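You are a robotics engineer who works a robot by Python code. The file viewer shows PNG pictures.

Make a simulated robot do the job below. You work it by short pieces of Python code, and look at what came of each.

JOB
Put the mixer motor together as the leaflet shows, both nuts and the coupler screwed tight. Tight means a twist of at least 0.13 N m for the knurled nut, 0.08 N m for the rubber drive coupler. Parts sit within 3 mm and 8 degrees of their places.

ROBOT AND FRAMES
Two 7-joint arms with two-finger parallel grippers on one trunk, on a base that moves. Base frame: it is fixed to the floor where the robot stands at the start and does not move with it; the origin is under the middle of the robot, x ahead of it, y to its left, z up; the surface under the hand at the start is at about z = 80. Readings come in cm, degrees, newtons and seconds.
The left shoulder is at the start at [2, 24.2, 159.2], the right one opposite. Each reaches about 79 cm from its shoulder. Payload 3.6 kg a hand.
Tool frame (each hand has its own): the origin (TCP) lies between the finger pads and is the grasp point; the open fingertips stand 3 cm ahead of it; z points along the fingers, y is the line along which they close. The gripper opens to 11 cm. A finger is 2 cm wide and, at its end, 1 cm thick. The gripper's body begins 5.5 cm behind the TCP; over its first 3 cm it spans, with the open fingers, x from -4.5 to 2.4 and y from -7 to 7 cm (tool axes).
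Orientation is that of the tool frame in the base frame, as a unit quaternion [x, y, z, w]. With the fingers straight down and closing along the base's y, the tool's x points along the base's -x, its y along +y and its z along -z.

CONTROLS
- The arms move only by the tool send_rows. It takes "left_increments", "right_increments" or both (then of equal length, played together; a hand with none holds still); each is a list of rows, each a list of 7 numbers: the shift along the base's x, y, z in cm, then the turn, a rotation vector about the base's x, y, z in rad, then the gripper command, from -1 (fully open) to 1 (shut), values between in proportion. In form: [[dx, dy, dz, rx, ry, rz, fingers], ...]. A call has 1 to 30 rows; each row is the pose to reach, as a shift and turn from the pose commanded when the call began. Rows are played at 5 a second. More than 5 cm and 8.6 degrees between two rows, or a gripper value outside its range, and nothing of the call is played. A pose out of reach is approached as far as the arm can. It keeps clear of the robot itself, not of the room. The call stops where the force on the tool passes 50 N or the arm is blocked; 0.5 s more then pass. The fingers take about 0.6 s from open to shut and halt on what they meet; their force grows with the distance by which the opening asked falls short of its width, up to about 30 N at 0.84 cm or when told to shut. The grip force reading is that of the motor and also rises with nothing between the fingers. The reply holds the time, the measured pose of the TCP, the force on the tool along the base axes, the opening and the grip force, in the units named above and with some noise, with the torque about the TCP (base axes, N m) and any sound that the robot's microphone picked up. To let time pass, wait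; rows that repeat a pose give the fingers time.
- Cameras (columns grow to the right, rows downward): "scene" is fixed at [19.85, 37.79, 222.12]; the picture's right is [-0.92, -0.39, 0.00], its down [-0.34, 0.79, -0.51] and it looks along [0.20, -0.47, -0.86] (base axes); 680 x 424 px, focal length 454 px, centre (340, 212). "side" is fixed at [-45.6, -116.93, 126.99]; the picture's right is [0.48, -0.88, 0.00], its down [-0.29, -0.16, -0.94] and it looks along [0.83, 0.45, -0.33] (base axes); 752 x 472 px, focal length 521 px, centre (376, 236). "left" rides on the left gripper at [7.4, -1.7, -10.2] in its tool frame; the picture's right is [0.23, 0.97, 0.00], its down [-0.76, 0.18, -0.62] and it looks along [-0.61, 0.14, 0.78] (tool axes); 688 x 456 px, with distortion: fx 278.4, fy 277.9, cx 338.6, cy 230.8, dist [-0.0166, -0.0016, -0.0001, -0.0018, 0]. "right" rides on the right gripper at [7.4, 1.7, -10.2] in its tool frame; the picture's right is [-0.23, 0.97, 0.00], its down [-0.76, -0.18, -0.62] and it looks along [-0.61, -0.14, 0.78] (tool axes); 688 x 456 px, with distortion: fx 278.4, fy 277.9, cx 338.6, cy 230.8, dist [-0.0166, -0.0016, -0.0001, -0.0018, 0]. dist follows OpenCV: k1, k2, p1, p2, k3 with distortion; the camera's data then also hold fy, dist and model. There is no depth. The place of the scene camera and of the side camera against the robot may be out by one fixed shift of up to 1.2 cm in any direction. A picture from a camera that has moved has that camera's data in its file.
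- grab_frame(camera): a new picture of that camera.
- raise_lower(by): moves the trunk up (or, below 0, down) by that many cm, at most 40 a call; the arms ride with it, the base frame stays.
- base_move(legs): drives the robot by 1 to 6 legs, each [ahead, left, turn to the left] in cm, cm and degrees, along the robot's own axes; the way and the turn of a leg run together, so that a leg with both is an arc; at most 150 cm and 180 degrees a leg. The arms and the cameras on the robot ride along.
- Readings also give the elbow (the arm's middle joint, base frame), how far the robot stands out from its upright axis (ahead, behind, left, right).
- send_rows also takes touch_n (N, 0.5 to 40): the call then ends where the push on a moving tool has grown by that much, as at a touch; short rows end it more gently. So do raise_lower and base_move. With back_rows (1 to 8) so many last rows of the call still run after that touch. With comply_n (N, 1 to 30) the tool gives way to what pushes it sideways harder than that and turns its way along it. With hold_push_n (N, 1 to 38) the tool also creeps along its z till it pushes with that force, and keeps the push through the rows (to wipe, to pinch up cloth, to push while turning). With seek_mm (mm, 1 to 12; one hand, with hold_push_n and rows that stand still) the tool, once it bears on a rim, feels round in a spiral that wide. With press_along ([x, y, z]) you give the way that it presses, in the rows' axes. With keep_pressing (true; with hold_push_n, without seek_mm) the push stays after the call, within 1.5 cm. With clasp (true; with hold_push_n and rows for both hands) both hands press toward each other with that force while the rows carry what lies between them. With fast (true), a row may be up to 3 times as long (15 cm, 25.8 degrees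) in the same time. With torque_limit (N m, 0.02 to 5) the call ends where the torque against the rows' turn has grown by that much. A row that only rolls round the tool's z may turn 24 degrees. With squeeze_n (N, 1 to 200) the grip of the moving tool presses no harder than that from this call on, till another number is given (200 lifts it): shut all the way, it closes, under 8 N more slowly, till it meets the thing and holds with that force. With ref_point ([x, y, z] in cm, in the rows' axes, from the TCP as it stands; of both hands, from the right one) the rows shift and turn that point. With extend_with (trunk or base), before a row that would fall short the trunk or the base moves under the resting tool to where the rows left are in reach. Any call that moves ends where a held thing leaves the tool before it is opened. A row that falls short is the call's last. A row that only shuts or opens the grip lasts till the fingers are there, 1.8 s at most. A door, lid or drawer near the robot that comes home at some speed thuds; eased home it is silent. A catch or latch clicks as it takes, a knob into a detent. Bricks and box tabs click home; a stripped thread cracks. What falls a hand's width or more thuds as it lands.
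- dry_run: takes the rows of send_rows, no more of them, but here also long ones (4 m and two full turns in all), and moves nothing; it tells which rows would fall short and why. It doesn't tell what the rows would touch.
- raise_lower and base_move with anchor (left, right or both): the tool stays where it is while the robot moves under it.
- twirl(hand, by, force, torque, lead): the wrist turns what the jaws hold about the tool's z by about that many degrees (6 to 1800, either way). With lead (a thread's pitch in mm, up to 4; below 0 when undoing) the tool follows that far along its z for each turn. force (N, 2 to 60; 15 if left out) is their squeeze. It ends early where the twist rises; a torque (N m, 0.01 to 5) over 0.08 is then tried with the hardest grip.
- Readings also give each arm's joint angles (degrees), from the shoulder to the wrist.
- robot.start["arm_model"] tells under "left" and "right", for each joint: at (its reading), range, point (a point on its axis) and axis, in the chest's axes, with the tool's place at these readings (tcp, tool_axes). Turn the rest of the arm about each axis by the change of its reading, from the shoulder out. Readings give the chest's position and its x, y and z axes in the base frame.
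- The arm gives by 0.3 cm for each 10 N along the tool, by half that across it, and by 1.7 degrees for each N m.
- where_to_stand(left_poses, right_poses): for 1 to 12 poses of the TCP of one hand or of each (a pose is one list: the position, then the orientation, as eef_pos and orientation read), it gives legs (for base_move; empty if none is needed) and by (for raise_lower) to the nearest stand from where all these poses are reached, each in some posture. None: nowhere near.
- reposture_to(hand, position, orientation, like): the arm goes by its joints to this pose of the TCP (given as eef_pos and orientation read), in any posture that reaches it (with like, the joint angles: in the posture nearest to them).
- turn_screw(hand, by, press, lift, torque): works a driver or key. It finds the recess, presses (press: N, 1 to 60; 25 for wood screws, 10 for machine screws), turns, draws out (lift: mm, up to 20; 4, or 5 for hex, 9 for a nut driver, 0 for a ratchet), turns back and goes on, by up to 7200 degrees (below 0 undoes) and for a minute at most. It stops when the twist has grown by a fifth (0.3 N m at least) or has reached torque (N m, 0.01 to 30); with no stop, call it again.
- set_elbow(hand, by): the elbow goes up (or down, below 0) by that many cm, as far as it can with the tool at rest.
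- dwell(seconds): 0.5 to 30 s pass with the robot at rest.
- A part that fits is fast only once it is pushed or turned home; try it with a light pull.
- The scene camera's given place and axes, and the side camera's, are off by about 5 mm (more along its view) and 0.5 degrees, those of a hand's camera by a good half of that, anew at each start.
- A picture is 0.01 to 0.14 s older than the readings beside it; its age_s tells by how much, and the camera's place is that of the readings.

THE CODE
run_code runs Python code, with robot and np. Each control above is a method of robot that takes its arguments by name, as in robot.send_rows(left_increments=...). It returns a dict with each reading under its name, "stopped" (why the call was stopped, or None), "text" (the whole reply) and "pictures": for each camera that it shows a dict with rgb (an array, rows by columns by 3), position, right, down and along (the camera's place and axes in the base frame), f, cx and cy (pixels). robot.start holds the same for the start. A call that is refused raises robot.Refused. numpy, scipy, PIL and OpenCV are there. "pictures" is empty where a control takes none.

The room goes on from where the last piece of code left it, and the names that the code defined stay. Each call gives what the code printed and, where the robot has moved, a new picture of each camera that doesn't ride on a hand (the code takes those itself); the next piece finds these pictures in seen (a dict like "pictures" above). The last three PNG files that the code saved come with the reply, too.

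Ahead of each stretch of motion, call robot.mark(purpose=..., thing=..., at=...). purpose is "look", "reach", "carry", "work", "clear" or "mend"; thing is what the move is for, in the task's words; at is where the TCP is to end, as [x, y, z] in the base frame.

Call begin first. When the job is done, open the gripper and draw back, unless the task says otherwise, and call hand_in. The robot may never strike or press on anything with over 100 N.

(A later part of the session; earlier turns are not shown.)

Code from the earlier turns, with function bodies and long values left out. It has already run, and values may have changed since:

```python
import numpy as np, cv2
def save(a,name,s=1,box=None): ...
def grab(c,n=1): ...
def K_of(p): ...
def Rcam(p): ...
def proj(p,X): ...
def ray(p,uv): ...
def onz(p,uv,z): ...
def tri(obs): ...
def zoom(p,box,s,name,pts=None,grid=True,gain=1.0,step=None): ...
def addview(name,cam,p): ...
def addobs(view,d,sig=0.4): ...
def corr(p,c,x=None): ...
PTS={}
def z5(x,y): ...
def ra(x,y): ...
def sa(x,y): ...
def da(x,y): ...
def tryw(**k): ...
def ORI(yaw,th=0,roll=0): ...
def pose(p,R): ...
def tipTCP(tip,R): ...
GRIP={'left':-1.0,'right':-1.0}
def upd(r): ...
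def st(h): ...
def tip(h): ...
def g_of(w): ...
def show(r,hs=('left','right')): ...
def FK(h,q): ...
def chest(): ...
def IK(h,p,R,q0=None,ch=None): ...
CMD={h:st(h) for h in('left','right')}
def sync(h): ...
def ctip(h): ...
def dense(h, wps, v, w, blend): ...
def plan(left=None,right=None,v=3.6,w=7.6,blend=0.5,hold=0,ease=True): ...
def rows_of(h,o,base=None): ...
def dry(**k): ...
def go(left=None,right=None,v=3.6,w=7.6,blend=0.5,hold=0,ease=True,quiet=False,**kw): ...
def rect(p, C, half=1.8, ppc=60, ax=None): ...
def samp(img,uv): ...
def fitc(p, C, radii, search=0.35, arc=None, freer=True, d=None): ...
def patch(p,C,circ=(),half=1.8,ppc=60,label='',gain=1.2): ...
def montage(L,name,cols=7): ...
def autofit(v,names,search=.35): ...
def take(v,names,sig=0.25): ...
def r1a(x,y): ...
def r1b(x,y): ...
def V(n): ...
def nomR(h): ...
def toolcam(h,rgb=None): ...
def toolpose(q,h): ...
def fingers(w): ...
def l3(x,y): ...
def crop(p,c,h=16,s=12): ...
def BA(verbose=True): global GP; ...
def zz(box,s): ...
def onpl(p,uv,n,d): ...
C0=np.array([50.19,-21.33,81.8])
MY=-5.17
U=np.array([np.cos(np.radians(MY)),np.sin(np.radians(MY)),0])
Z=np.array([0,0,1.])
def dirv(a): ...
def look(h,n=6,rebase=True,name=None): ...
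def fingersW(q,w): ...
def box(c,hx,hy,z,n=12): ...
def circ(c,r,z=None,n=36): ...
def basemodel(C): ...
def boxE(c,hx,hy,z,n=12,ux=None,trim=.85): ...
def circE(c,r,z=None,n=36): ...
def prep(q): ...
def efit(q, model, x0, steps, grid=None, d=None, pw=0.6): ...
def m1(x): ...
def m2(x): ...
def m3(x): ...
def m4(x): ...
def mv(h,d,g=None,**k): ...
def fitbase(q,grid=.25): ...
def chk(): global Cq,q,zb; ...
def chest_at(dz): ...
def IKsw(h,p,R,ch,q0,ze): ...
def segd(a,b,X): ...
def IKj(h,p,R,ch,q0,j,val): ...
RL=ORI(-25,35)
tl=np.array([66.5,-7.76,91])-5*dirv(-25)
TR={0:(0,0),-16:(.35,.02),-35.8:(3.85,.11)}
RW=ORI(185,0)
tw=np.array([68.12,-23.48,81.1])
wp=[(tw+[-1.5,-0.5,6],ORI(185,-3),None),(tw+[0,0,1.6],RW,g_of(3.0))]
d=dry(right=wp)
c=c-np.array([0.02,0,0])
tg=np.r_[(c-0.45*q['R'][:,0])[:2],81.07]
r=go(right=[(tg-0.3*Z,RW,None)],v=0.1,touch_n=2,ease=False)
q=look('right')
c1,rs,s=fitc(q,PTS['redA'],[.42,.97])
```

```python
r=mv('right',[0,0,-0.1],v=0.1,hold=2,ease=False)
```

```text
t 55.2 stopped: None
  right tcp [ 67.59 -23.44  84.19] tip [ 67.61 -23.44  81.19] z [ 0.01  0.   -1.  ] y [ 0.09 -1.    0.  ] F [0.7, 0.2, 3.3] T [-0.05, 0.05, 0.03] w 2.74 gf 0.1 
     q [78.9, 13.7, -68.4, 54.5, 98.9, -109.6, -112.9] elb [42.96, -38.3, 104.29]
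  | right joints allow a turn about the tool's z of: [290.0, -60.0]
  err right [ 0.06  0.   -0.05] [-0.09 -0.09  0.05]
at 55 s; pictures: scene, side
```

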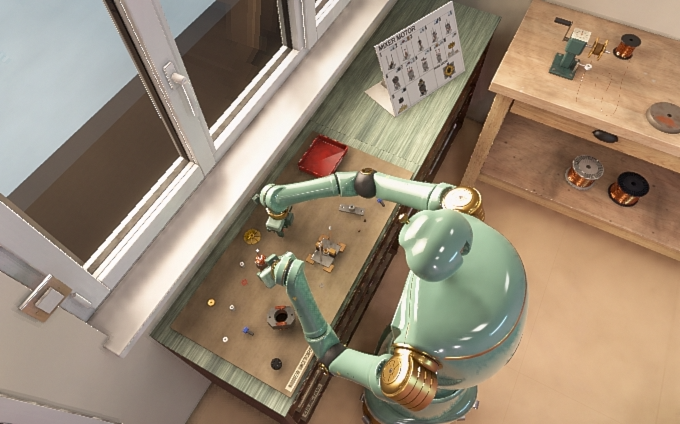

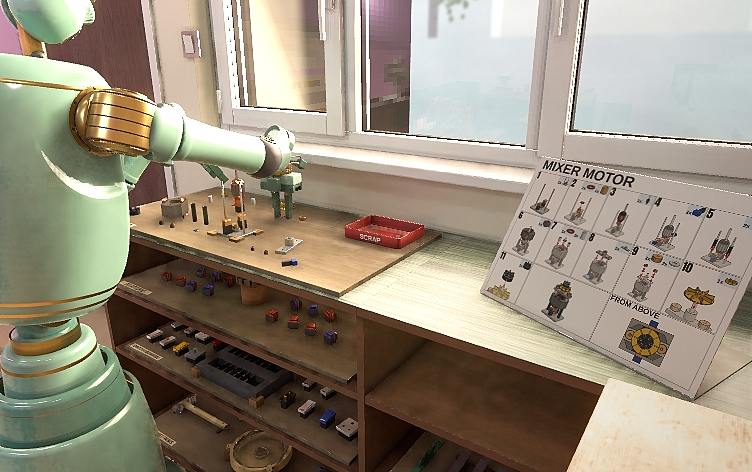

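```python
def close(h,sq,dz=0):
    p=CMD[h][0]+dz*Z; rows=[[0,0,dz,0,0,0,GRIP[h]]]*(1 if dz else 0)+[[0,0,dz,0,0,0,1.0]]*2
    r=upd(robot.send_rows(**{h+'_increments':rows},squeeze_n=sq)); CMD[h]=(p,CMD[h][1]); GRIP[h]=1.0; show(r,(h,)); return r
close('right',5,0.08)
q=look('right'); a1=zoom(q,(290,130,400,240),7,None,gain=1.3)
robot.mark(purpose="carry",thing="red washer",at=[49,-21.2,86.5])
r=mv('right',[-0.3,0,2.5],v=1.2)
q=look('right'); a2=zoom(q,(290,130,400,240),7,None,gain=1.3)
montage([a1,a2],'a.png')
```

```text
t 57.0 stopped: None
  right tcp [ 67.54 -23.43  84.19] tip [ 67.54 -23.43  81.19] z [ 0.  0. -1.] y [ 0.09 -1.    0.  ] F [-1.6, -0.7, 2.5] T [-0.03, 0.07, 0.0] w 1.95 gf 6.6 
     q [78.9, 13.6, -68.3, 54.3, 99.2, -109.9, -112.8] elb [42.96, -38.3, 104.29]
  | right joints allow a turn about the tool's z of: [290.0, -60.0]
right30 tip [ 67.33 -23.35  81.18] vs cmd [-0.21  0.09 -0.13] [-0.04  0.2  -0.  ]
t 58.5 stopped: None
  right tcp [ 67.23 -23.39  86.41] tip [ 67.24 -23.39  83.41] z [ 0.  0. -1.] y [ 0.09 -1.    0.  ] F [-0.5, 0.2, 0.1] T [0.0, -0.01, 0.05] w 1.95 gf 6.0 
     q [80.6, 15.0, -68.1, 57.9, 102.4, -113.8, -109.0] elb [43.06, -39.57, 105.33]
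  | right joints allow a turn about the tool's z of: [290.0, -60.0]
  err right [ 0.21 -0.04 -0.27] [-0.09  0.08 -0.07]
right31 tip [ 67.18 -23.45  83.65] vs cmd [ 0.15 -0.1  -0.03] [ 0.01 -0.02  0.04]
at 58 s; pictures: scene, side, a.png
```

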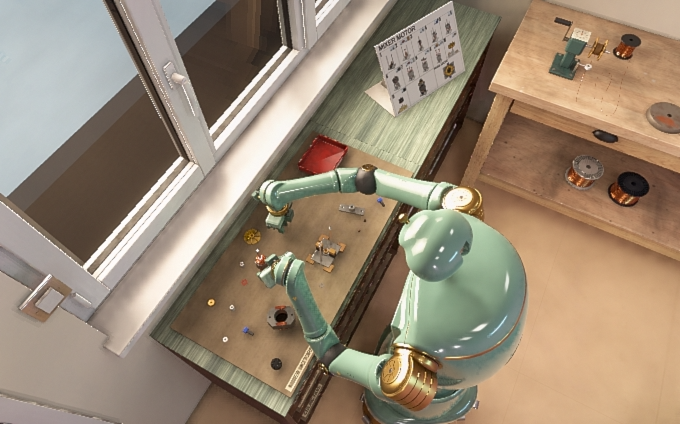

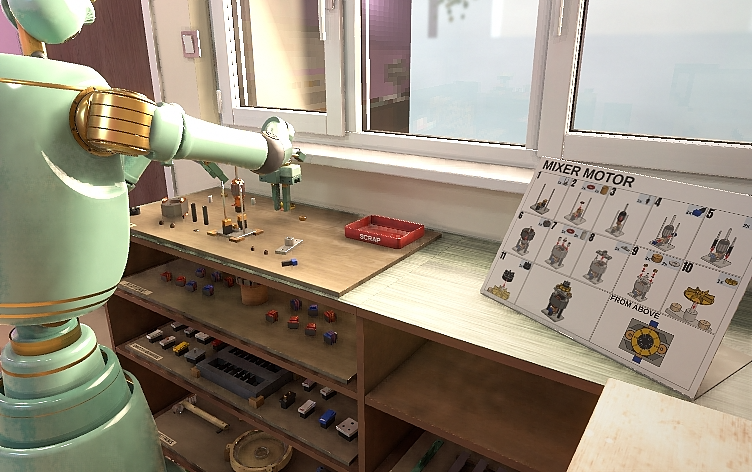

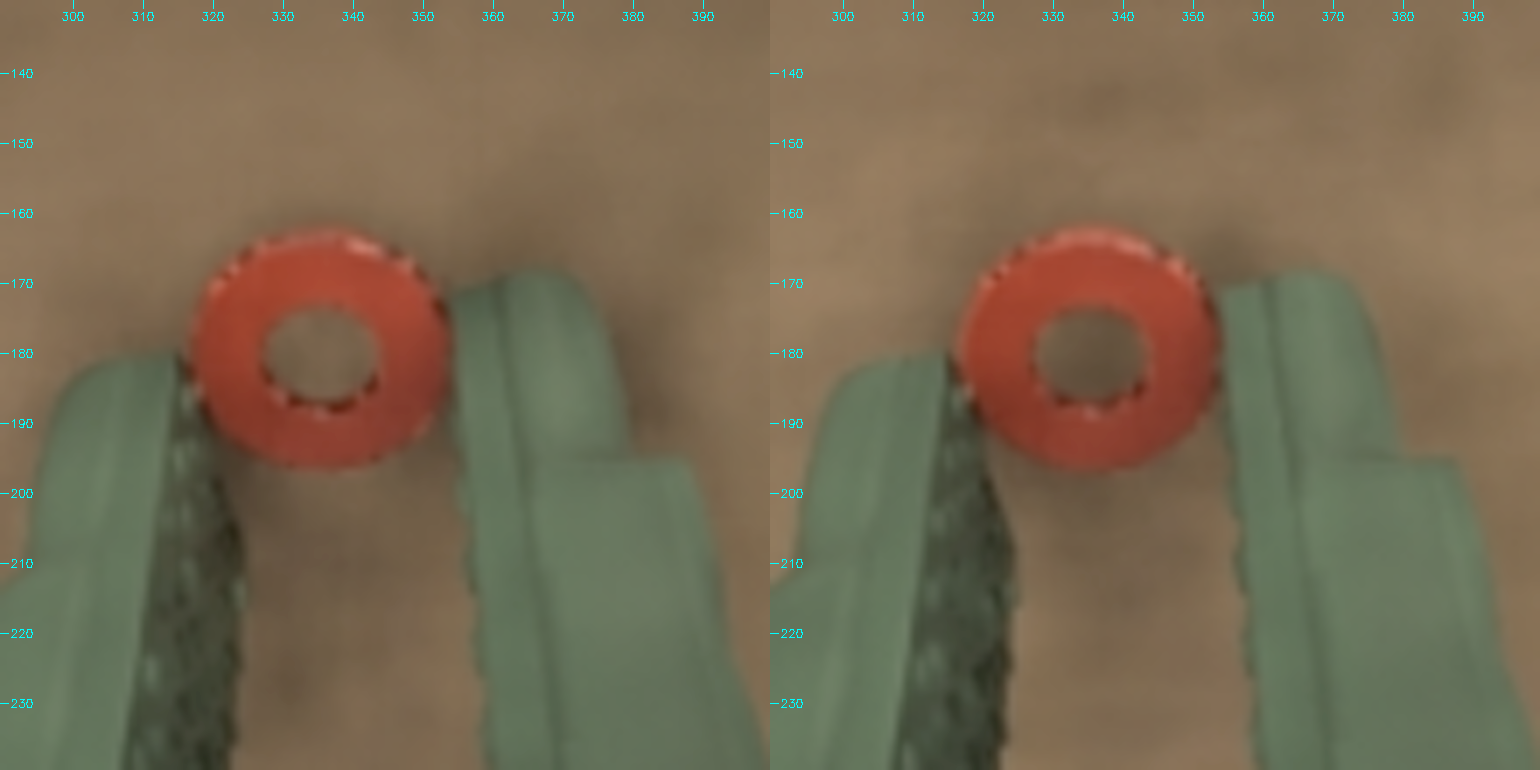

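```python
def fit_tool(q,h,c0,radii,normal=None,**k):
    # circle held in the tool, in a plane normal to `normal` (tool axes)
    n=np.array([0,0,-1.]) if normal is None else np.array(normal,float)
    e2=np.array([0,-1.,0]); e1=np.cross(e2,n); e1/=np.linalg.norm(e1); e2=np.cross(n,e1); B=np.array([e1,e2,n])
    t=toolcam(h,q['rgb']); t['position']=B@(t['position']-[0,0,3]); t['right'],t['down'],t['along']=Rcam(t)@B.T
    c,rs,s=fitc(t,B@np.array(c0,float),radii,**k); return B.T@c,rs,s
ow,rs,s=fit_tool(q,'right',[.6,0,-.1],[.41,.98]); print(ow,rs,s)
RP=ORI(180+MY,-16)
tp=C0+1.75*Z-RP@ow
print(tp)
wp=[([65.5,-23,89],ORI(183,-3),None),([58,-22,96.5],ORI(178,-10),None),(np.r_[tp[:2]-0.4*U[:2],95.5],RP,None),(np.r_[tp[:2],86.9],RP,None)]
d=dry(right=wp)
if 'every row is in reach' in d['text']:
    r=go(right=wp,v=2.8,blend=0.7)
    q=look('right',8); Cq,s,M=fitbase(q)
    ow2,rs,s=fit_tool(q,'right',ow,[.41,.98],search=.15); wc=q['tip']+q['R']@ow2; print(ow2,rs,s,'washer',wc,'base',Cq)
    zoom(q,(250,110,440,280),8,'a.png',gain=1.3,pts=proj(q,np.r_[M[:,:3],circ(Cq,.76,83.45)]))
```

```text
[ 0.71 -0.01 -0.1 ] [0.43 1.01] 6.8370330619474515
[ 49.53 -21.28  83.26]
12 rows; every row is in reach
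t 61.7 stopped: None
  right tcp [ 48.62 -21.2   89.76] tip [ 49.43 -21.28  86.87] z [ 0.27 -0.03 -0.96] y [-0.09 -1.    0.  ] F [0.2, 0.6, -0.4] T [-0.01, -0.03, 0.02] w 1.95 gf 6.6 
     q [81.6, 34.9, -83.1, 123.9, 98.8, -117.8, -49.4] elb [39.8, -49.16, 106.54]
  | right joints allow a turn about the tool's z of: [220.0, -120.0]
  err right [-0.09  0.01 -0.02] [-0.09  0.36  0.18]
right32 tip [ 49.42 -21.39  87.05] vs cmd [-0.12 -0.11  0.15] [-0.11  0.27  0.22]
[ 0.73 -0.01 -0.1 ] [0.42 1.01] 9.9554420006284 washer [ 50.1  -21.44  87.35] base [ 50.07 -21.41  81.8 ]
at 62 s; pictures: scene, side, a.png
```

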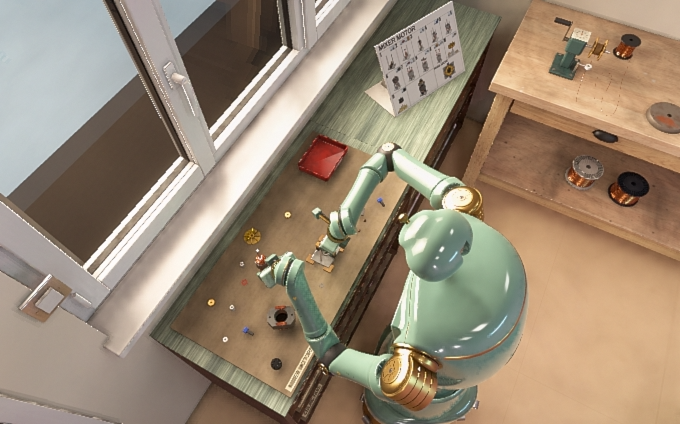

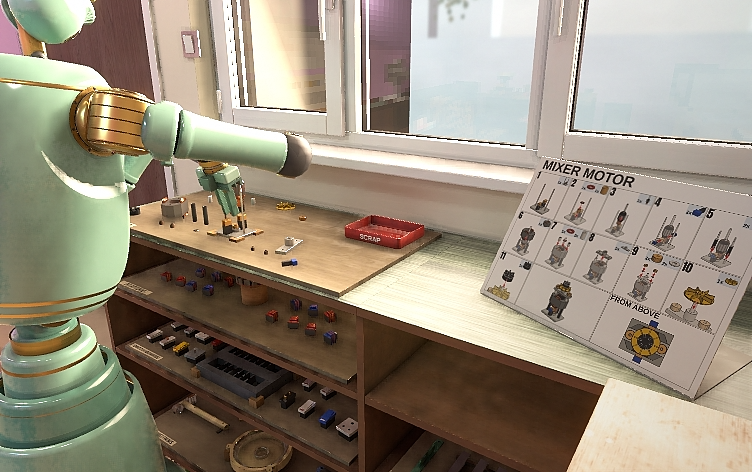

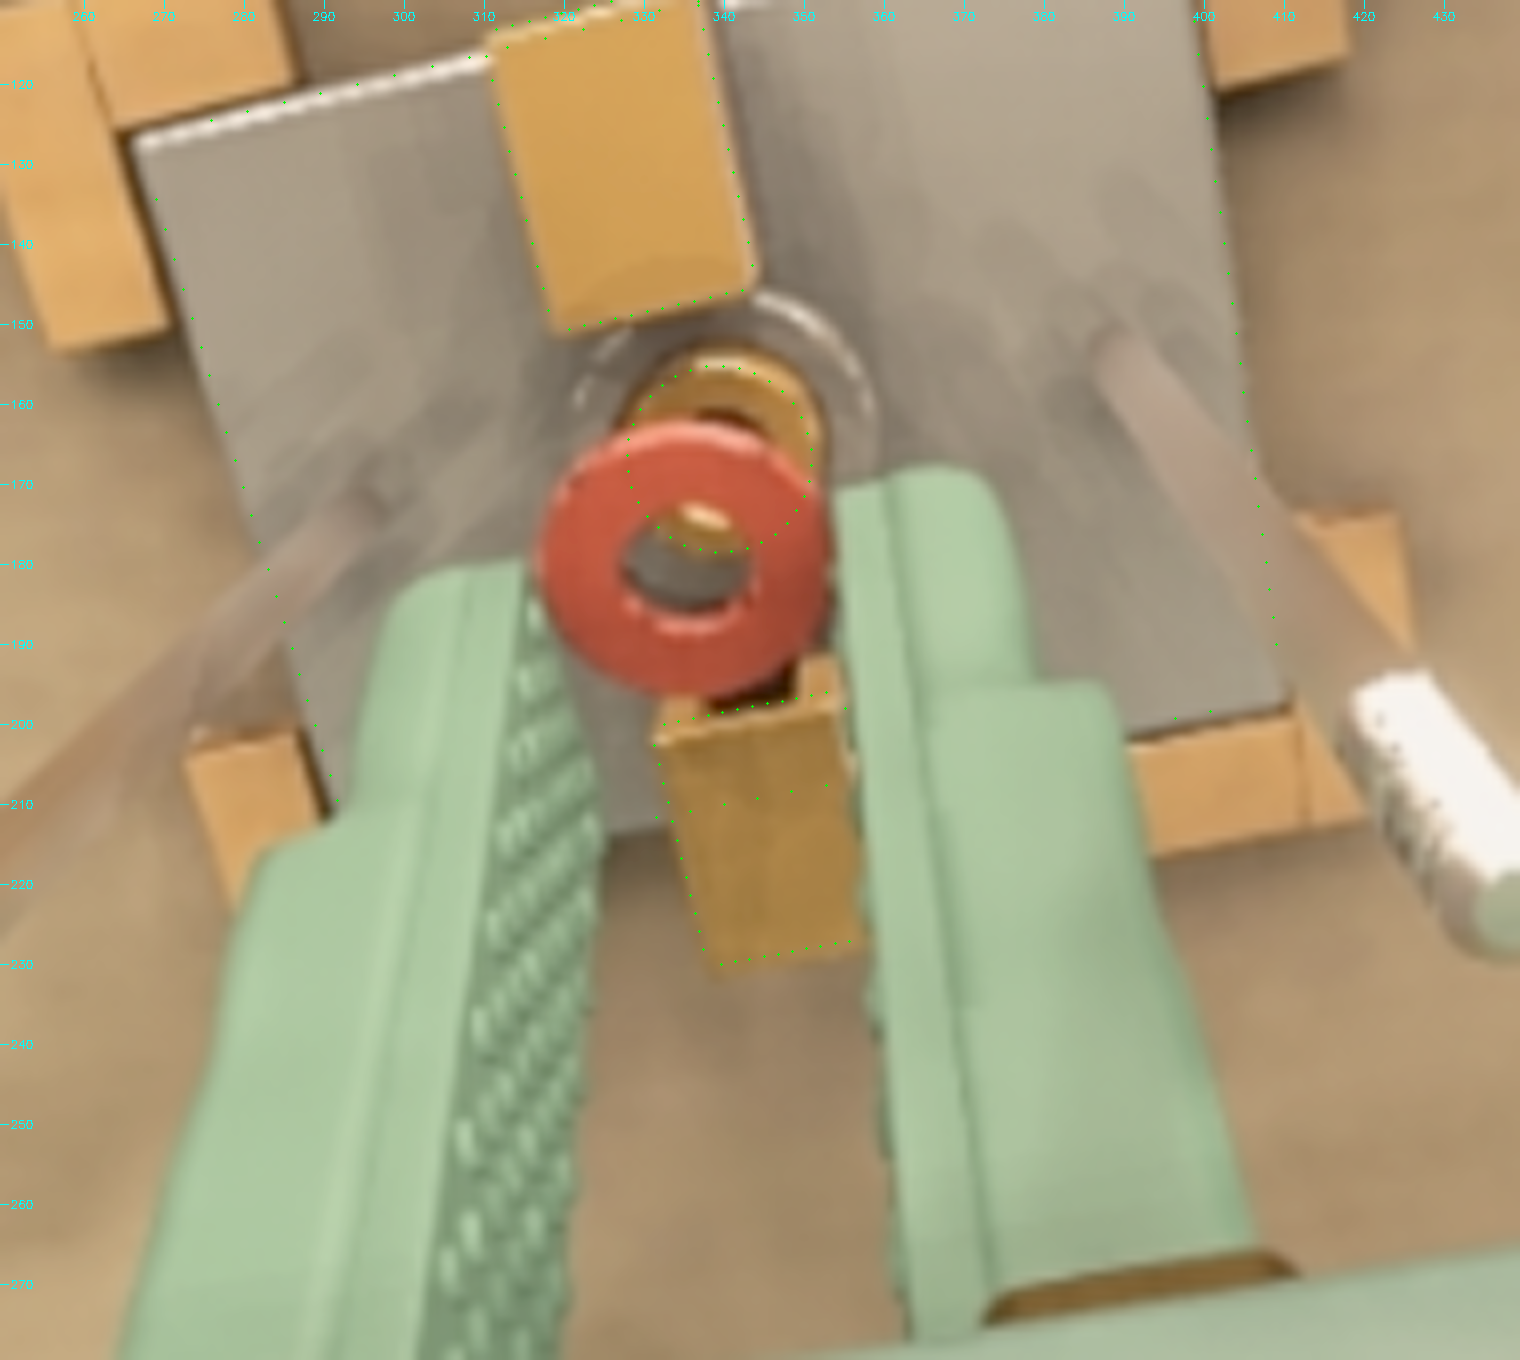

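```python
t0=np.r_[ctip('right')[:2]+(Cq-wc)[:2],83.85]
r=go(right=[(t0+1.5*Z,None,None),(t0,None,None)],v=0.6,touch_n=3)
def chkw():
    global q,Cq,wc,ow2
    q=look('right',8); Cq,s,M=fitbase(q)
    ow2,rs,s=fit_tool(q,'right',ow,[.41,.98],search=.15); wc=q['tip']+q['R']@ow2; print(ow2,rs,s,'washer',wc,'base',Cq,'need',(Cq-wc)[:2])
    zoom(q,(275,120,400,245),10,'a.png',gain=1.3,pts=proj(q,np.r_[M[:,:3],circ(Cq,.41,83.45)]))
chkw()
```

```text
t 63.7 stopped: None
  right tcp [ 48.66 -21.13  86.59] tip [ 49.47 -21.21  83.7 ] z [ 0.27 -0.03 -0.96] y [-0.09 -1.    0.  ] F [-0.5, 0.5, 0.5] T [-0.02, -0.01, 0.0] w 1.95 gf 6.6 
     q [76.9, 34.5, -84.1, 122.0, 92.0, -115.1, -52.1] elb [38.86, -49.0, 104.19]
  | right joints allow a turn about the tool's z of: [220.0, -120.0]
  err right [ 0.09  0.15 -0.14] [-0.06  0.28  0.11]
right33 tip [ 49.4  -21.11  83.7 ] vs cmd [ 0.01  0.25 -0.15] [-0.04  0.24  0.14]
[ 0.71 -0.02 -0.1 ] [0.42 1.  ] 8.113766495665645 washer [ 50.06 -21.14  83.99] base [ 50.04 -21.28  81.8 ] need [-0.02 -0.14]
at 64 s; pictures: scene, side, a.png
```

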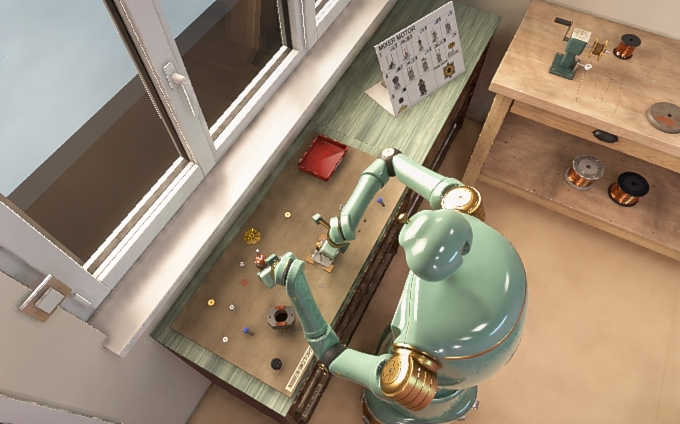

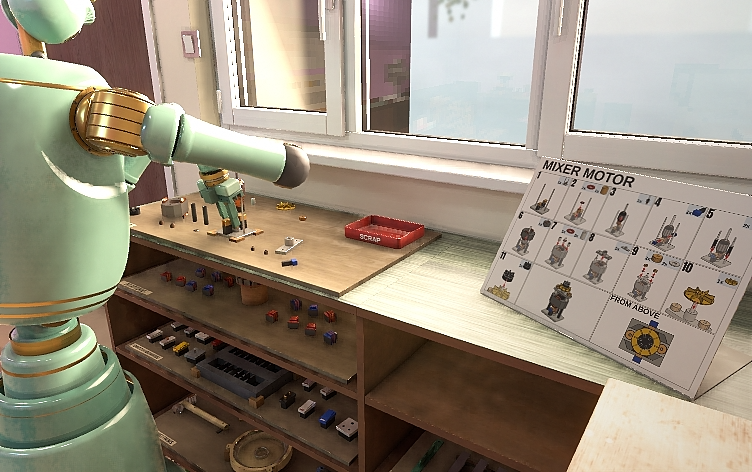

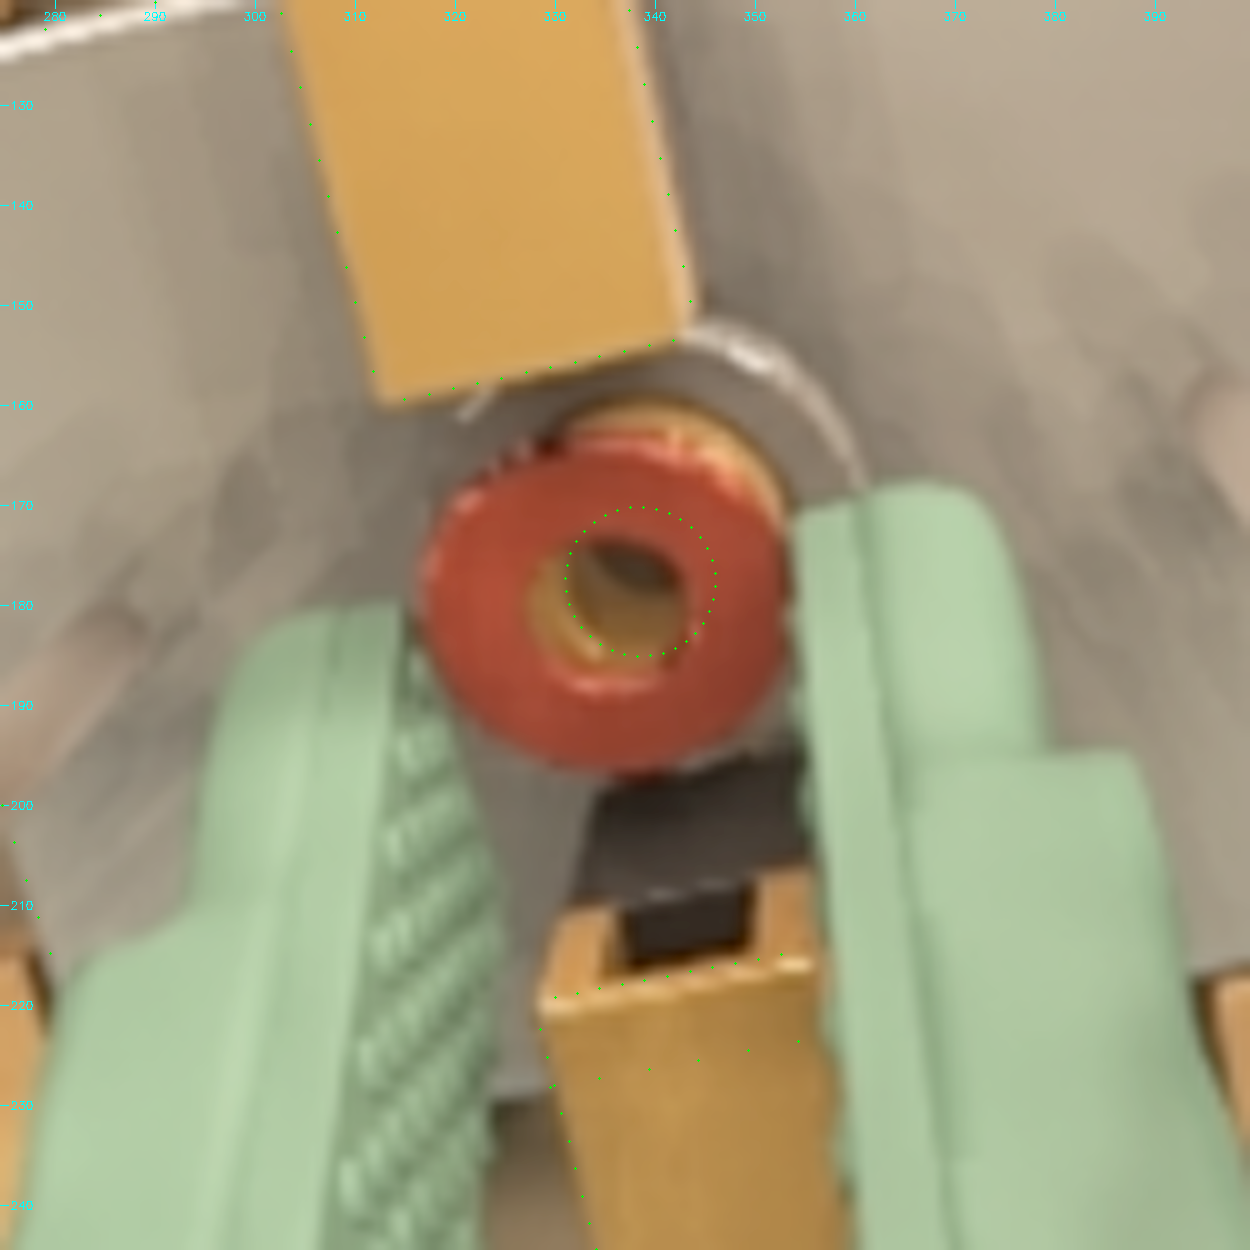

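```python
t0=ctip('right')+[-0.02,-0.13,0]
r=go(right=[(t0,None,None),(t0-0.42*Z,None,None)],v=0.1,touch_n=2.5,blend=0.3)
chkw()
```

```text
t 65.6 stopped: stopped in row 7 (right hand): the force on the tool changed by as much as was asked; the commanded pose now lies on the row's line, as far along as the tool got
  right tcp [ 48.7  -21.35  86.31] tip [ 49.51 -21.43  83.42] z [ 0.27 -0.03 -0.96] y [-0.09 -1.    0.  ] F [0.2, -0.4, -0.7] T [-0.01, 0.0, 0.04] w 1.95 gf 6.1 
     q [76.5, 34.9, -84.1, 122.1, 91.4, -114.7, -52.5] elb [38.58, -49.26, 104.06]
  | right joints allow a turn about the tool's z of: [220.0, -120.0]
  | stopped in row 7 (right hand): the force on the tool changed by as much as was asked; the commanded pose now lies on the row's line, as far along as the tool got
  err right [0. 0. 0.] [0. 0. 0.]
right34 tip [ 49.42 -21.36  83.58] vs cmd [-0.08  0.06  0.16] [-0.04 -0.05  0.06]
[ 0.77 -0.   -0.1 ] [0.41 1.02] 9.573877583094784 washer [ 50.14 -21.42  83.89] base [ 50.09 -21.33  81.8 ] need [-0.04  0.09]
at 66 s; pictures: scene, side, a.png
```

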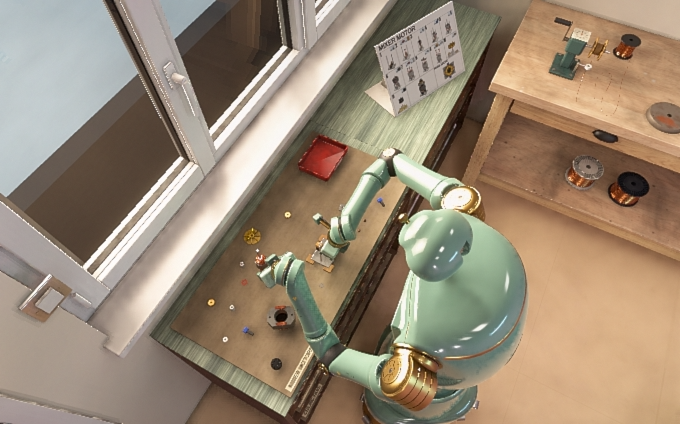

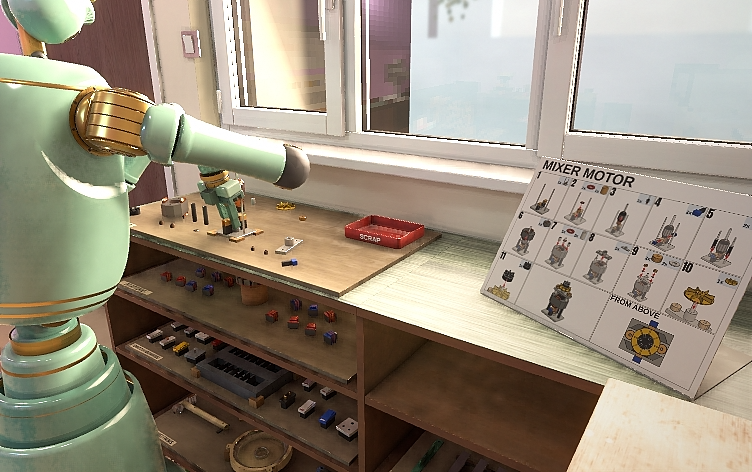

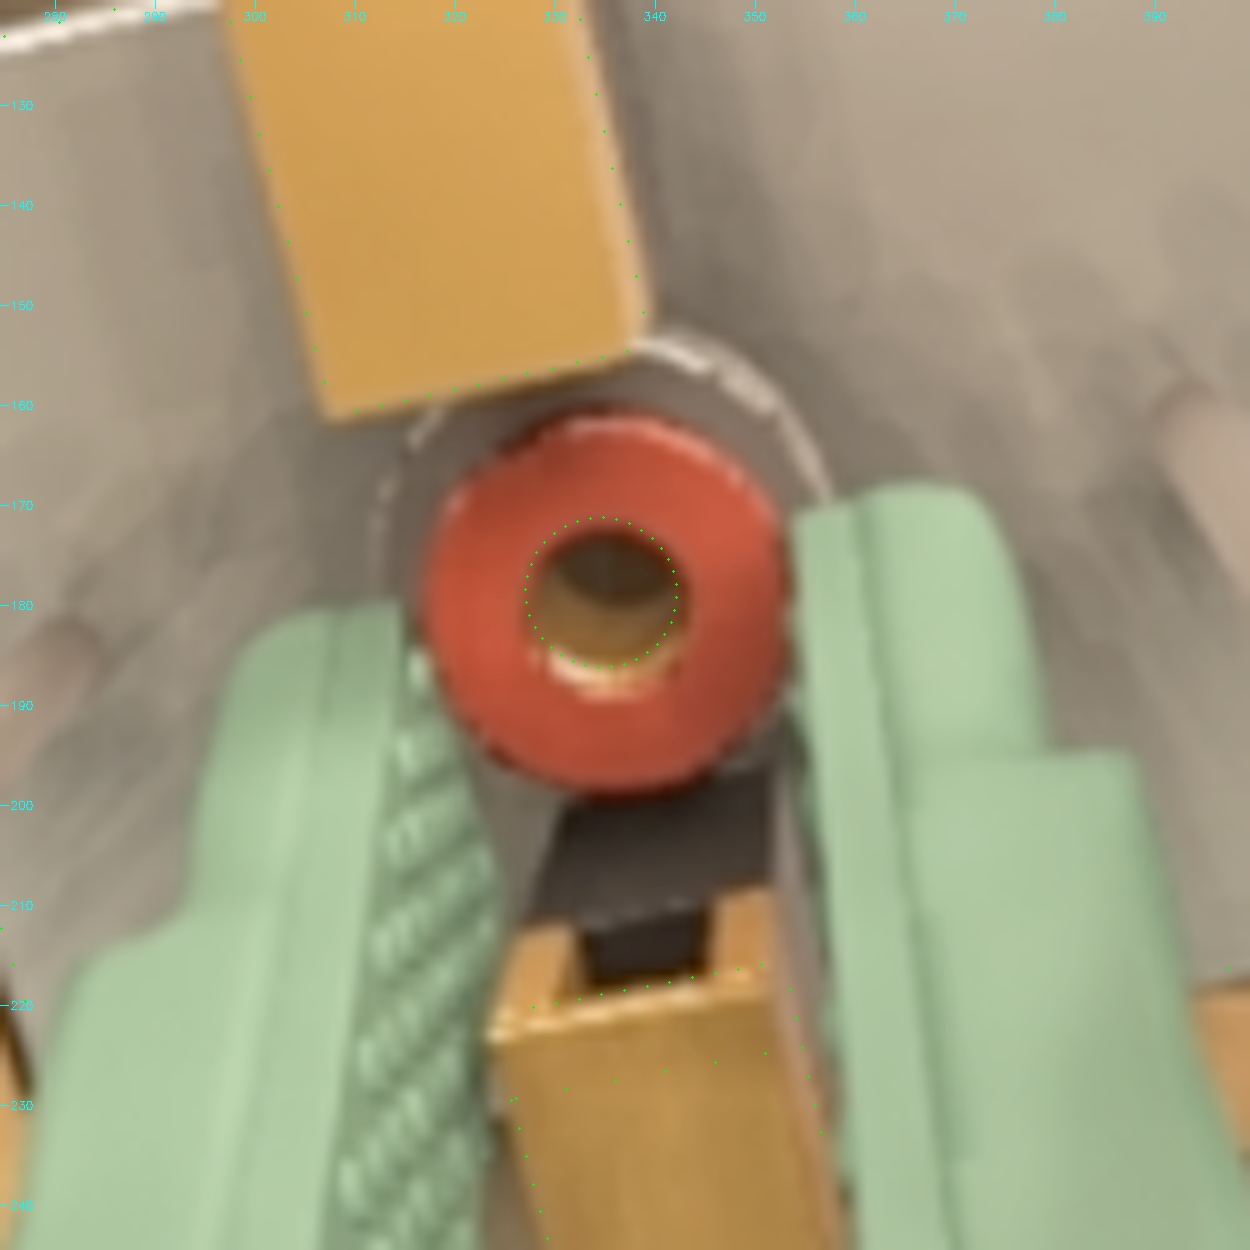

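```python
r=mv('right',[0.02,0.05,0],v=0.1,hold=1,ease=False)
def chkflat():
    global q,Cq
    q=look('right',8); Cq,s,M=fitbase(q)
    c,rs,s=fitc(q,np.r_[Cq[:2],83.62],[.43,1.0],search=.15); print('washer-base',c-Cq,rs,s)
    zoom(q,(275,120,400,245),10,'a.png',gain=1.3,pts=proj(q,np.r_[M[:,:3],circ(Cq,.43,83.62),circ(Cq,1,83.62)]))
chkflat()
```

```text
t 66.3 stopped: None
  right tcp [ 48.63 -21.28  86.33] tip [ 49.44 -21.36  83.44] z [ 0.27 -0.03 -0.96] y [-0.09 -1.    0.  ] F [-0.5, 0.3, 0.9] T [-0.01, -0.02, 0.01] w 1.95 gf 5.7 
     q [76.4, 34.9, -84.1, 121.9, 91.3, -114.6, -52.7] elb [38.58, -49.26, 104.06]
  | right joints allow a turn about the tool's z of: [220.0, -120.0]
  err right [-0.01 -0.04 -0.14] [ 0.01  0.01 -0.02]
right35 tip [ 49.47 -21.38  83.54] vs cmd [ 0.03 -0.06 -0.04] [-0.04 -0.03  0.04]
washer-base [-0.   -0.07  1.82] [0.44 1.02] 10.109895145984506
at 66 s; pictures: scene, side, a.png
```

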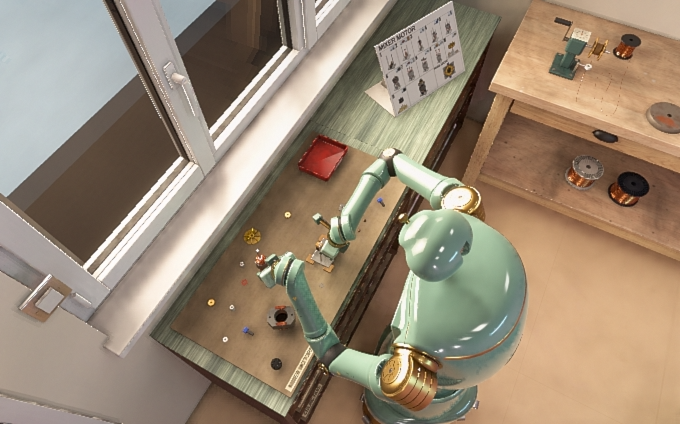

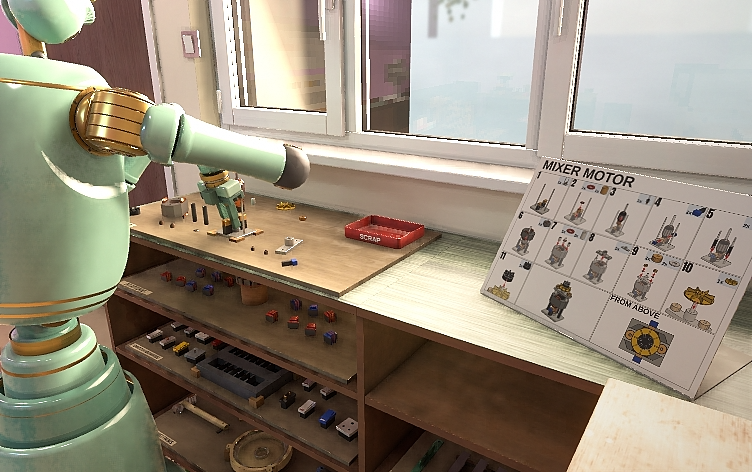

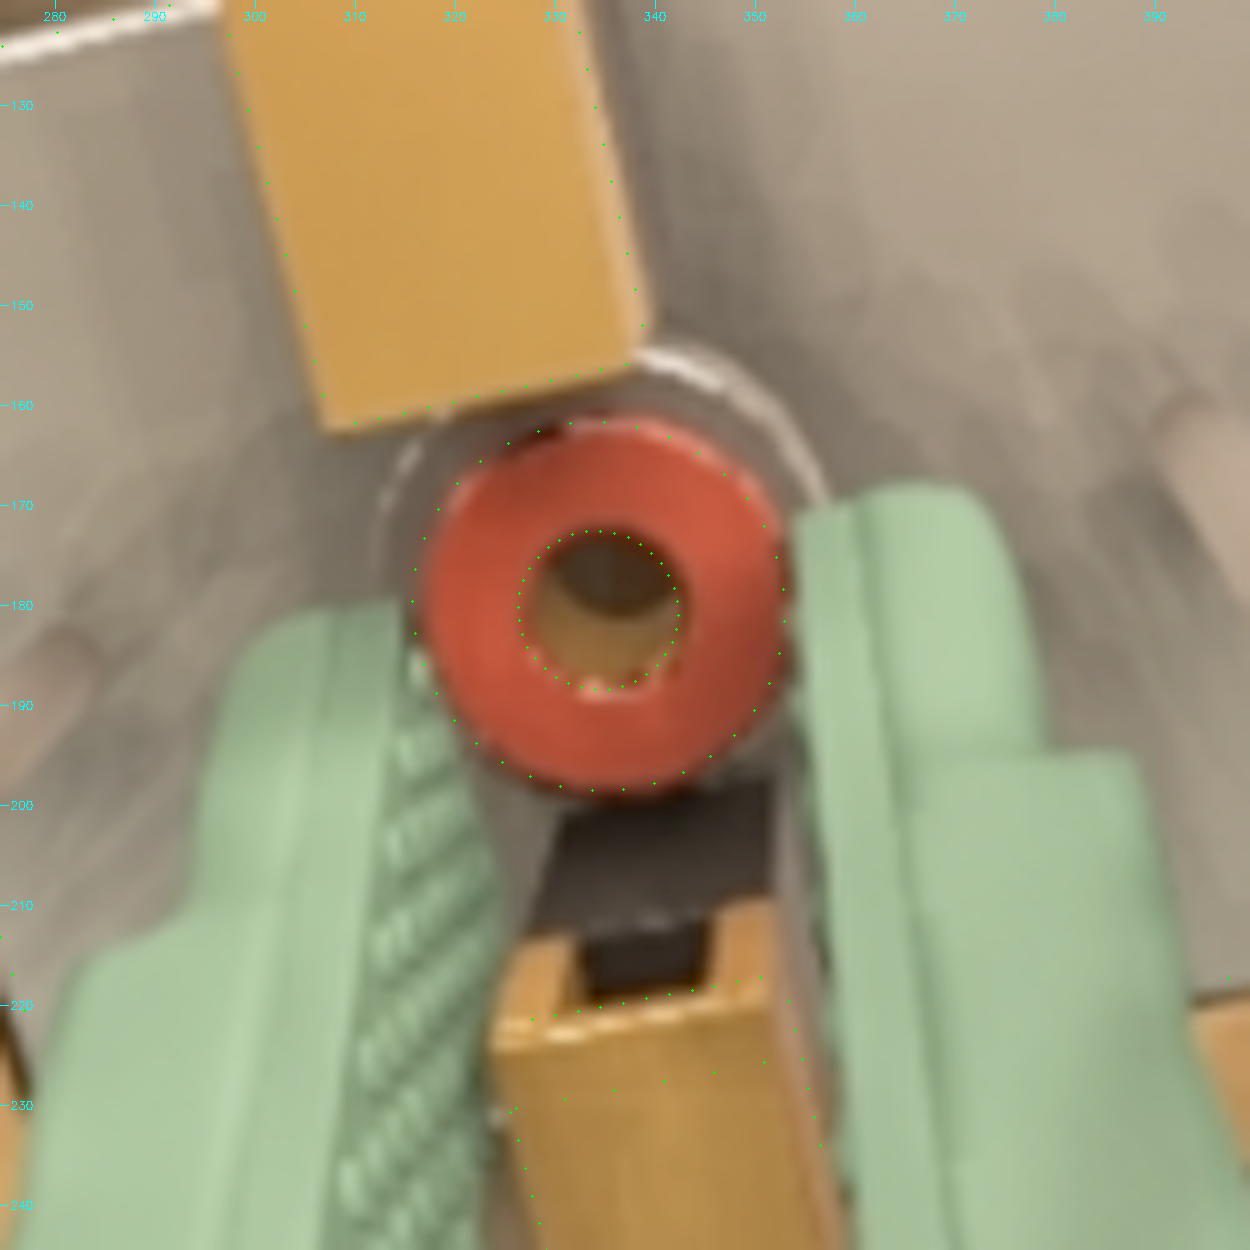

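```python
robot.mark(purpose="clear",thing="red washer",at=[44.5,-37,90])
def opn(h,w,hold=1):
    g=g_of(w); r=upd(robot.send_rows(**{h+'_increments':[[0,0,0,0,0,0,g]]*(1+hold)})); GRIP[h]=g; return r
r=opn('right',2.6)
t0=ctip('right')
wp=[(t0+[-0.1,0,1.2],None,None),(t0+[-1.3,0.1,5],None,None),([46,-22,90.5],ORI(175,-17),None),([44.8,-28,90.5],None,None),([45.5,-37,87.5],ORI(170,-15),g_of(3.6))]
d=dry(right=wp)
r=go(right=wp,v=2.8,blend=0.5)
q=look('right',8)
def fitbase(q,grid=.25,dz=True):
    def m(x):
        C=C0+[x[0],x[1],0]; z=x[2] if dz else 0
        return np.r_[boxE(C+2.5*U,1.0,.73,85.72+z),boxE(C-2.5*U,1.0,.73,85.72+z),boxE(C,3.46,4.46,81.87+z,24)]
    x,s,M=efit(q,m,[0,0,0] if dz else [0,0],[.03]*(3 if dz else 2),grid=grid); return C0+[x[0],x[1],x[2] if dz else 0],s,M
Cq,s,M=fitbase(q); print(Cq,s)
u=proj(q,Cq)[0].astype(int)
zoom(q,(max(0,u[0]-90),max(0,u[1]-80),u[0]+90,u[1]+70),8,'a.png',gain=1.3,pts=proj(q,np.r_[M[:,:3],circ(Cq,.43,Cq[2]+1.85),circ(Cq,1,Cq[2]+1.85)])); save(q['rgb'],'b.png',2)
ql=look('left',8); save(ql['rgb'],'c.png',2)
```

```text
9 rows; every row is in reach
t 69.7 stopped: None
  right tcp [ 44.87 -36.87  90.43] tip [ 45.66 -37.    87.54] z [ 0.26 -0.04 -0.96] y [-0.17 -0.98 -0.  ] F [-0.4, 0.1, -0.6] T [-0.01, -0.01, -0.03] w 3.63 gf 0.0 
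     q [76.3, 68.4, -77.5, 138.0, 94.6, -105.0, -67.5] elb [26.68, -61.99, 109.54]
  | right joints allow a turn about the tool's z of: [240.0, -100.0]
  err right [ 0.13 -0.    0.03] [-0.   -0.46  0.05]
right36 tip [ 45.69 -36.97  87.55] vs cmd [0.19 0.03 0.05] [-0.05 -0.53 -0.08]
[ 50.16 -21.27  81.78] 6.230401515960693
left37 tip [62.05 -5.88 91.92] vs cmd [-0.03  0.   -0.02] [ 0.06 -0.05 -0.14]
at 70 s; pictures: scene, side, a.png, b.png, c.png
```

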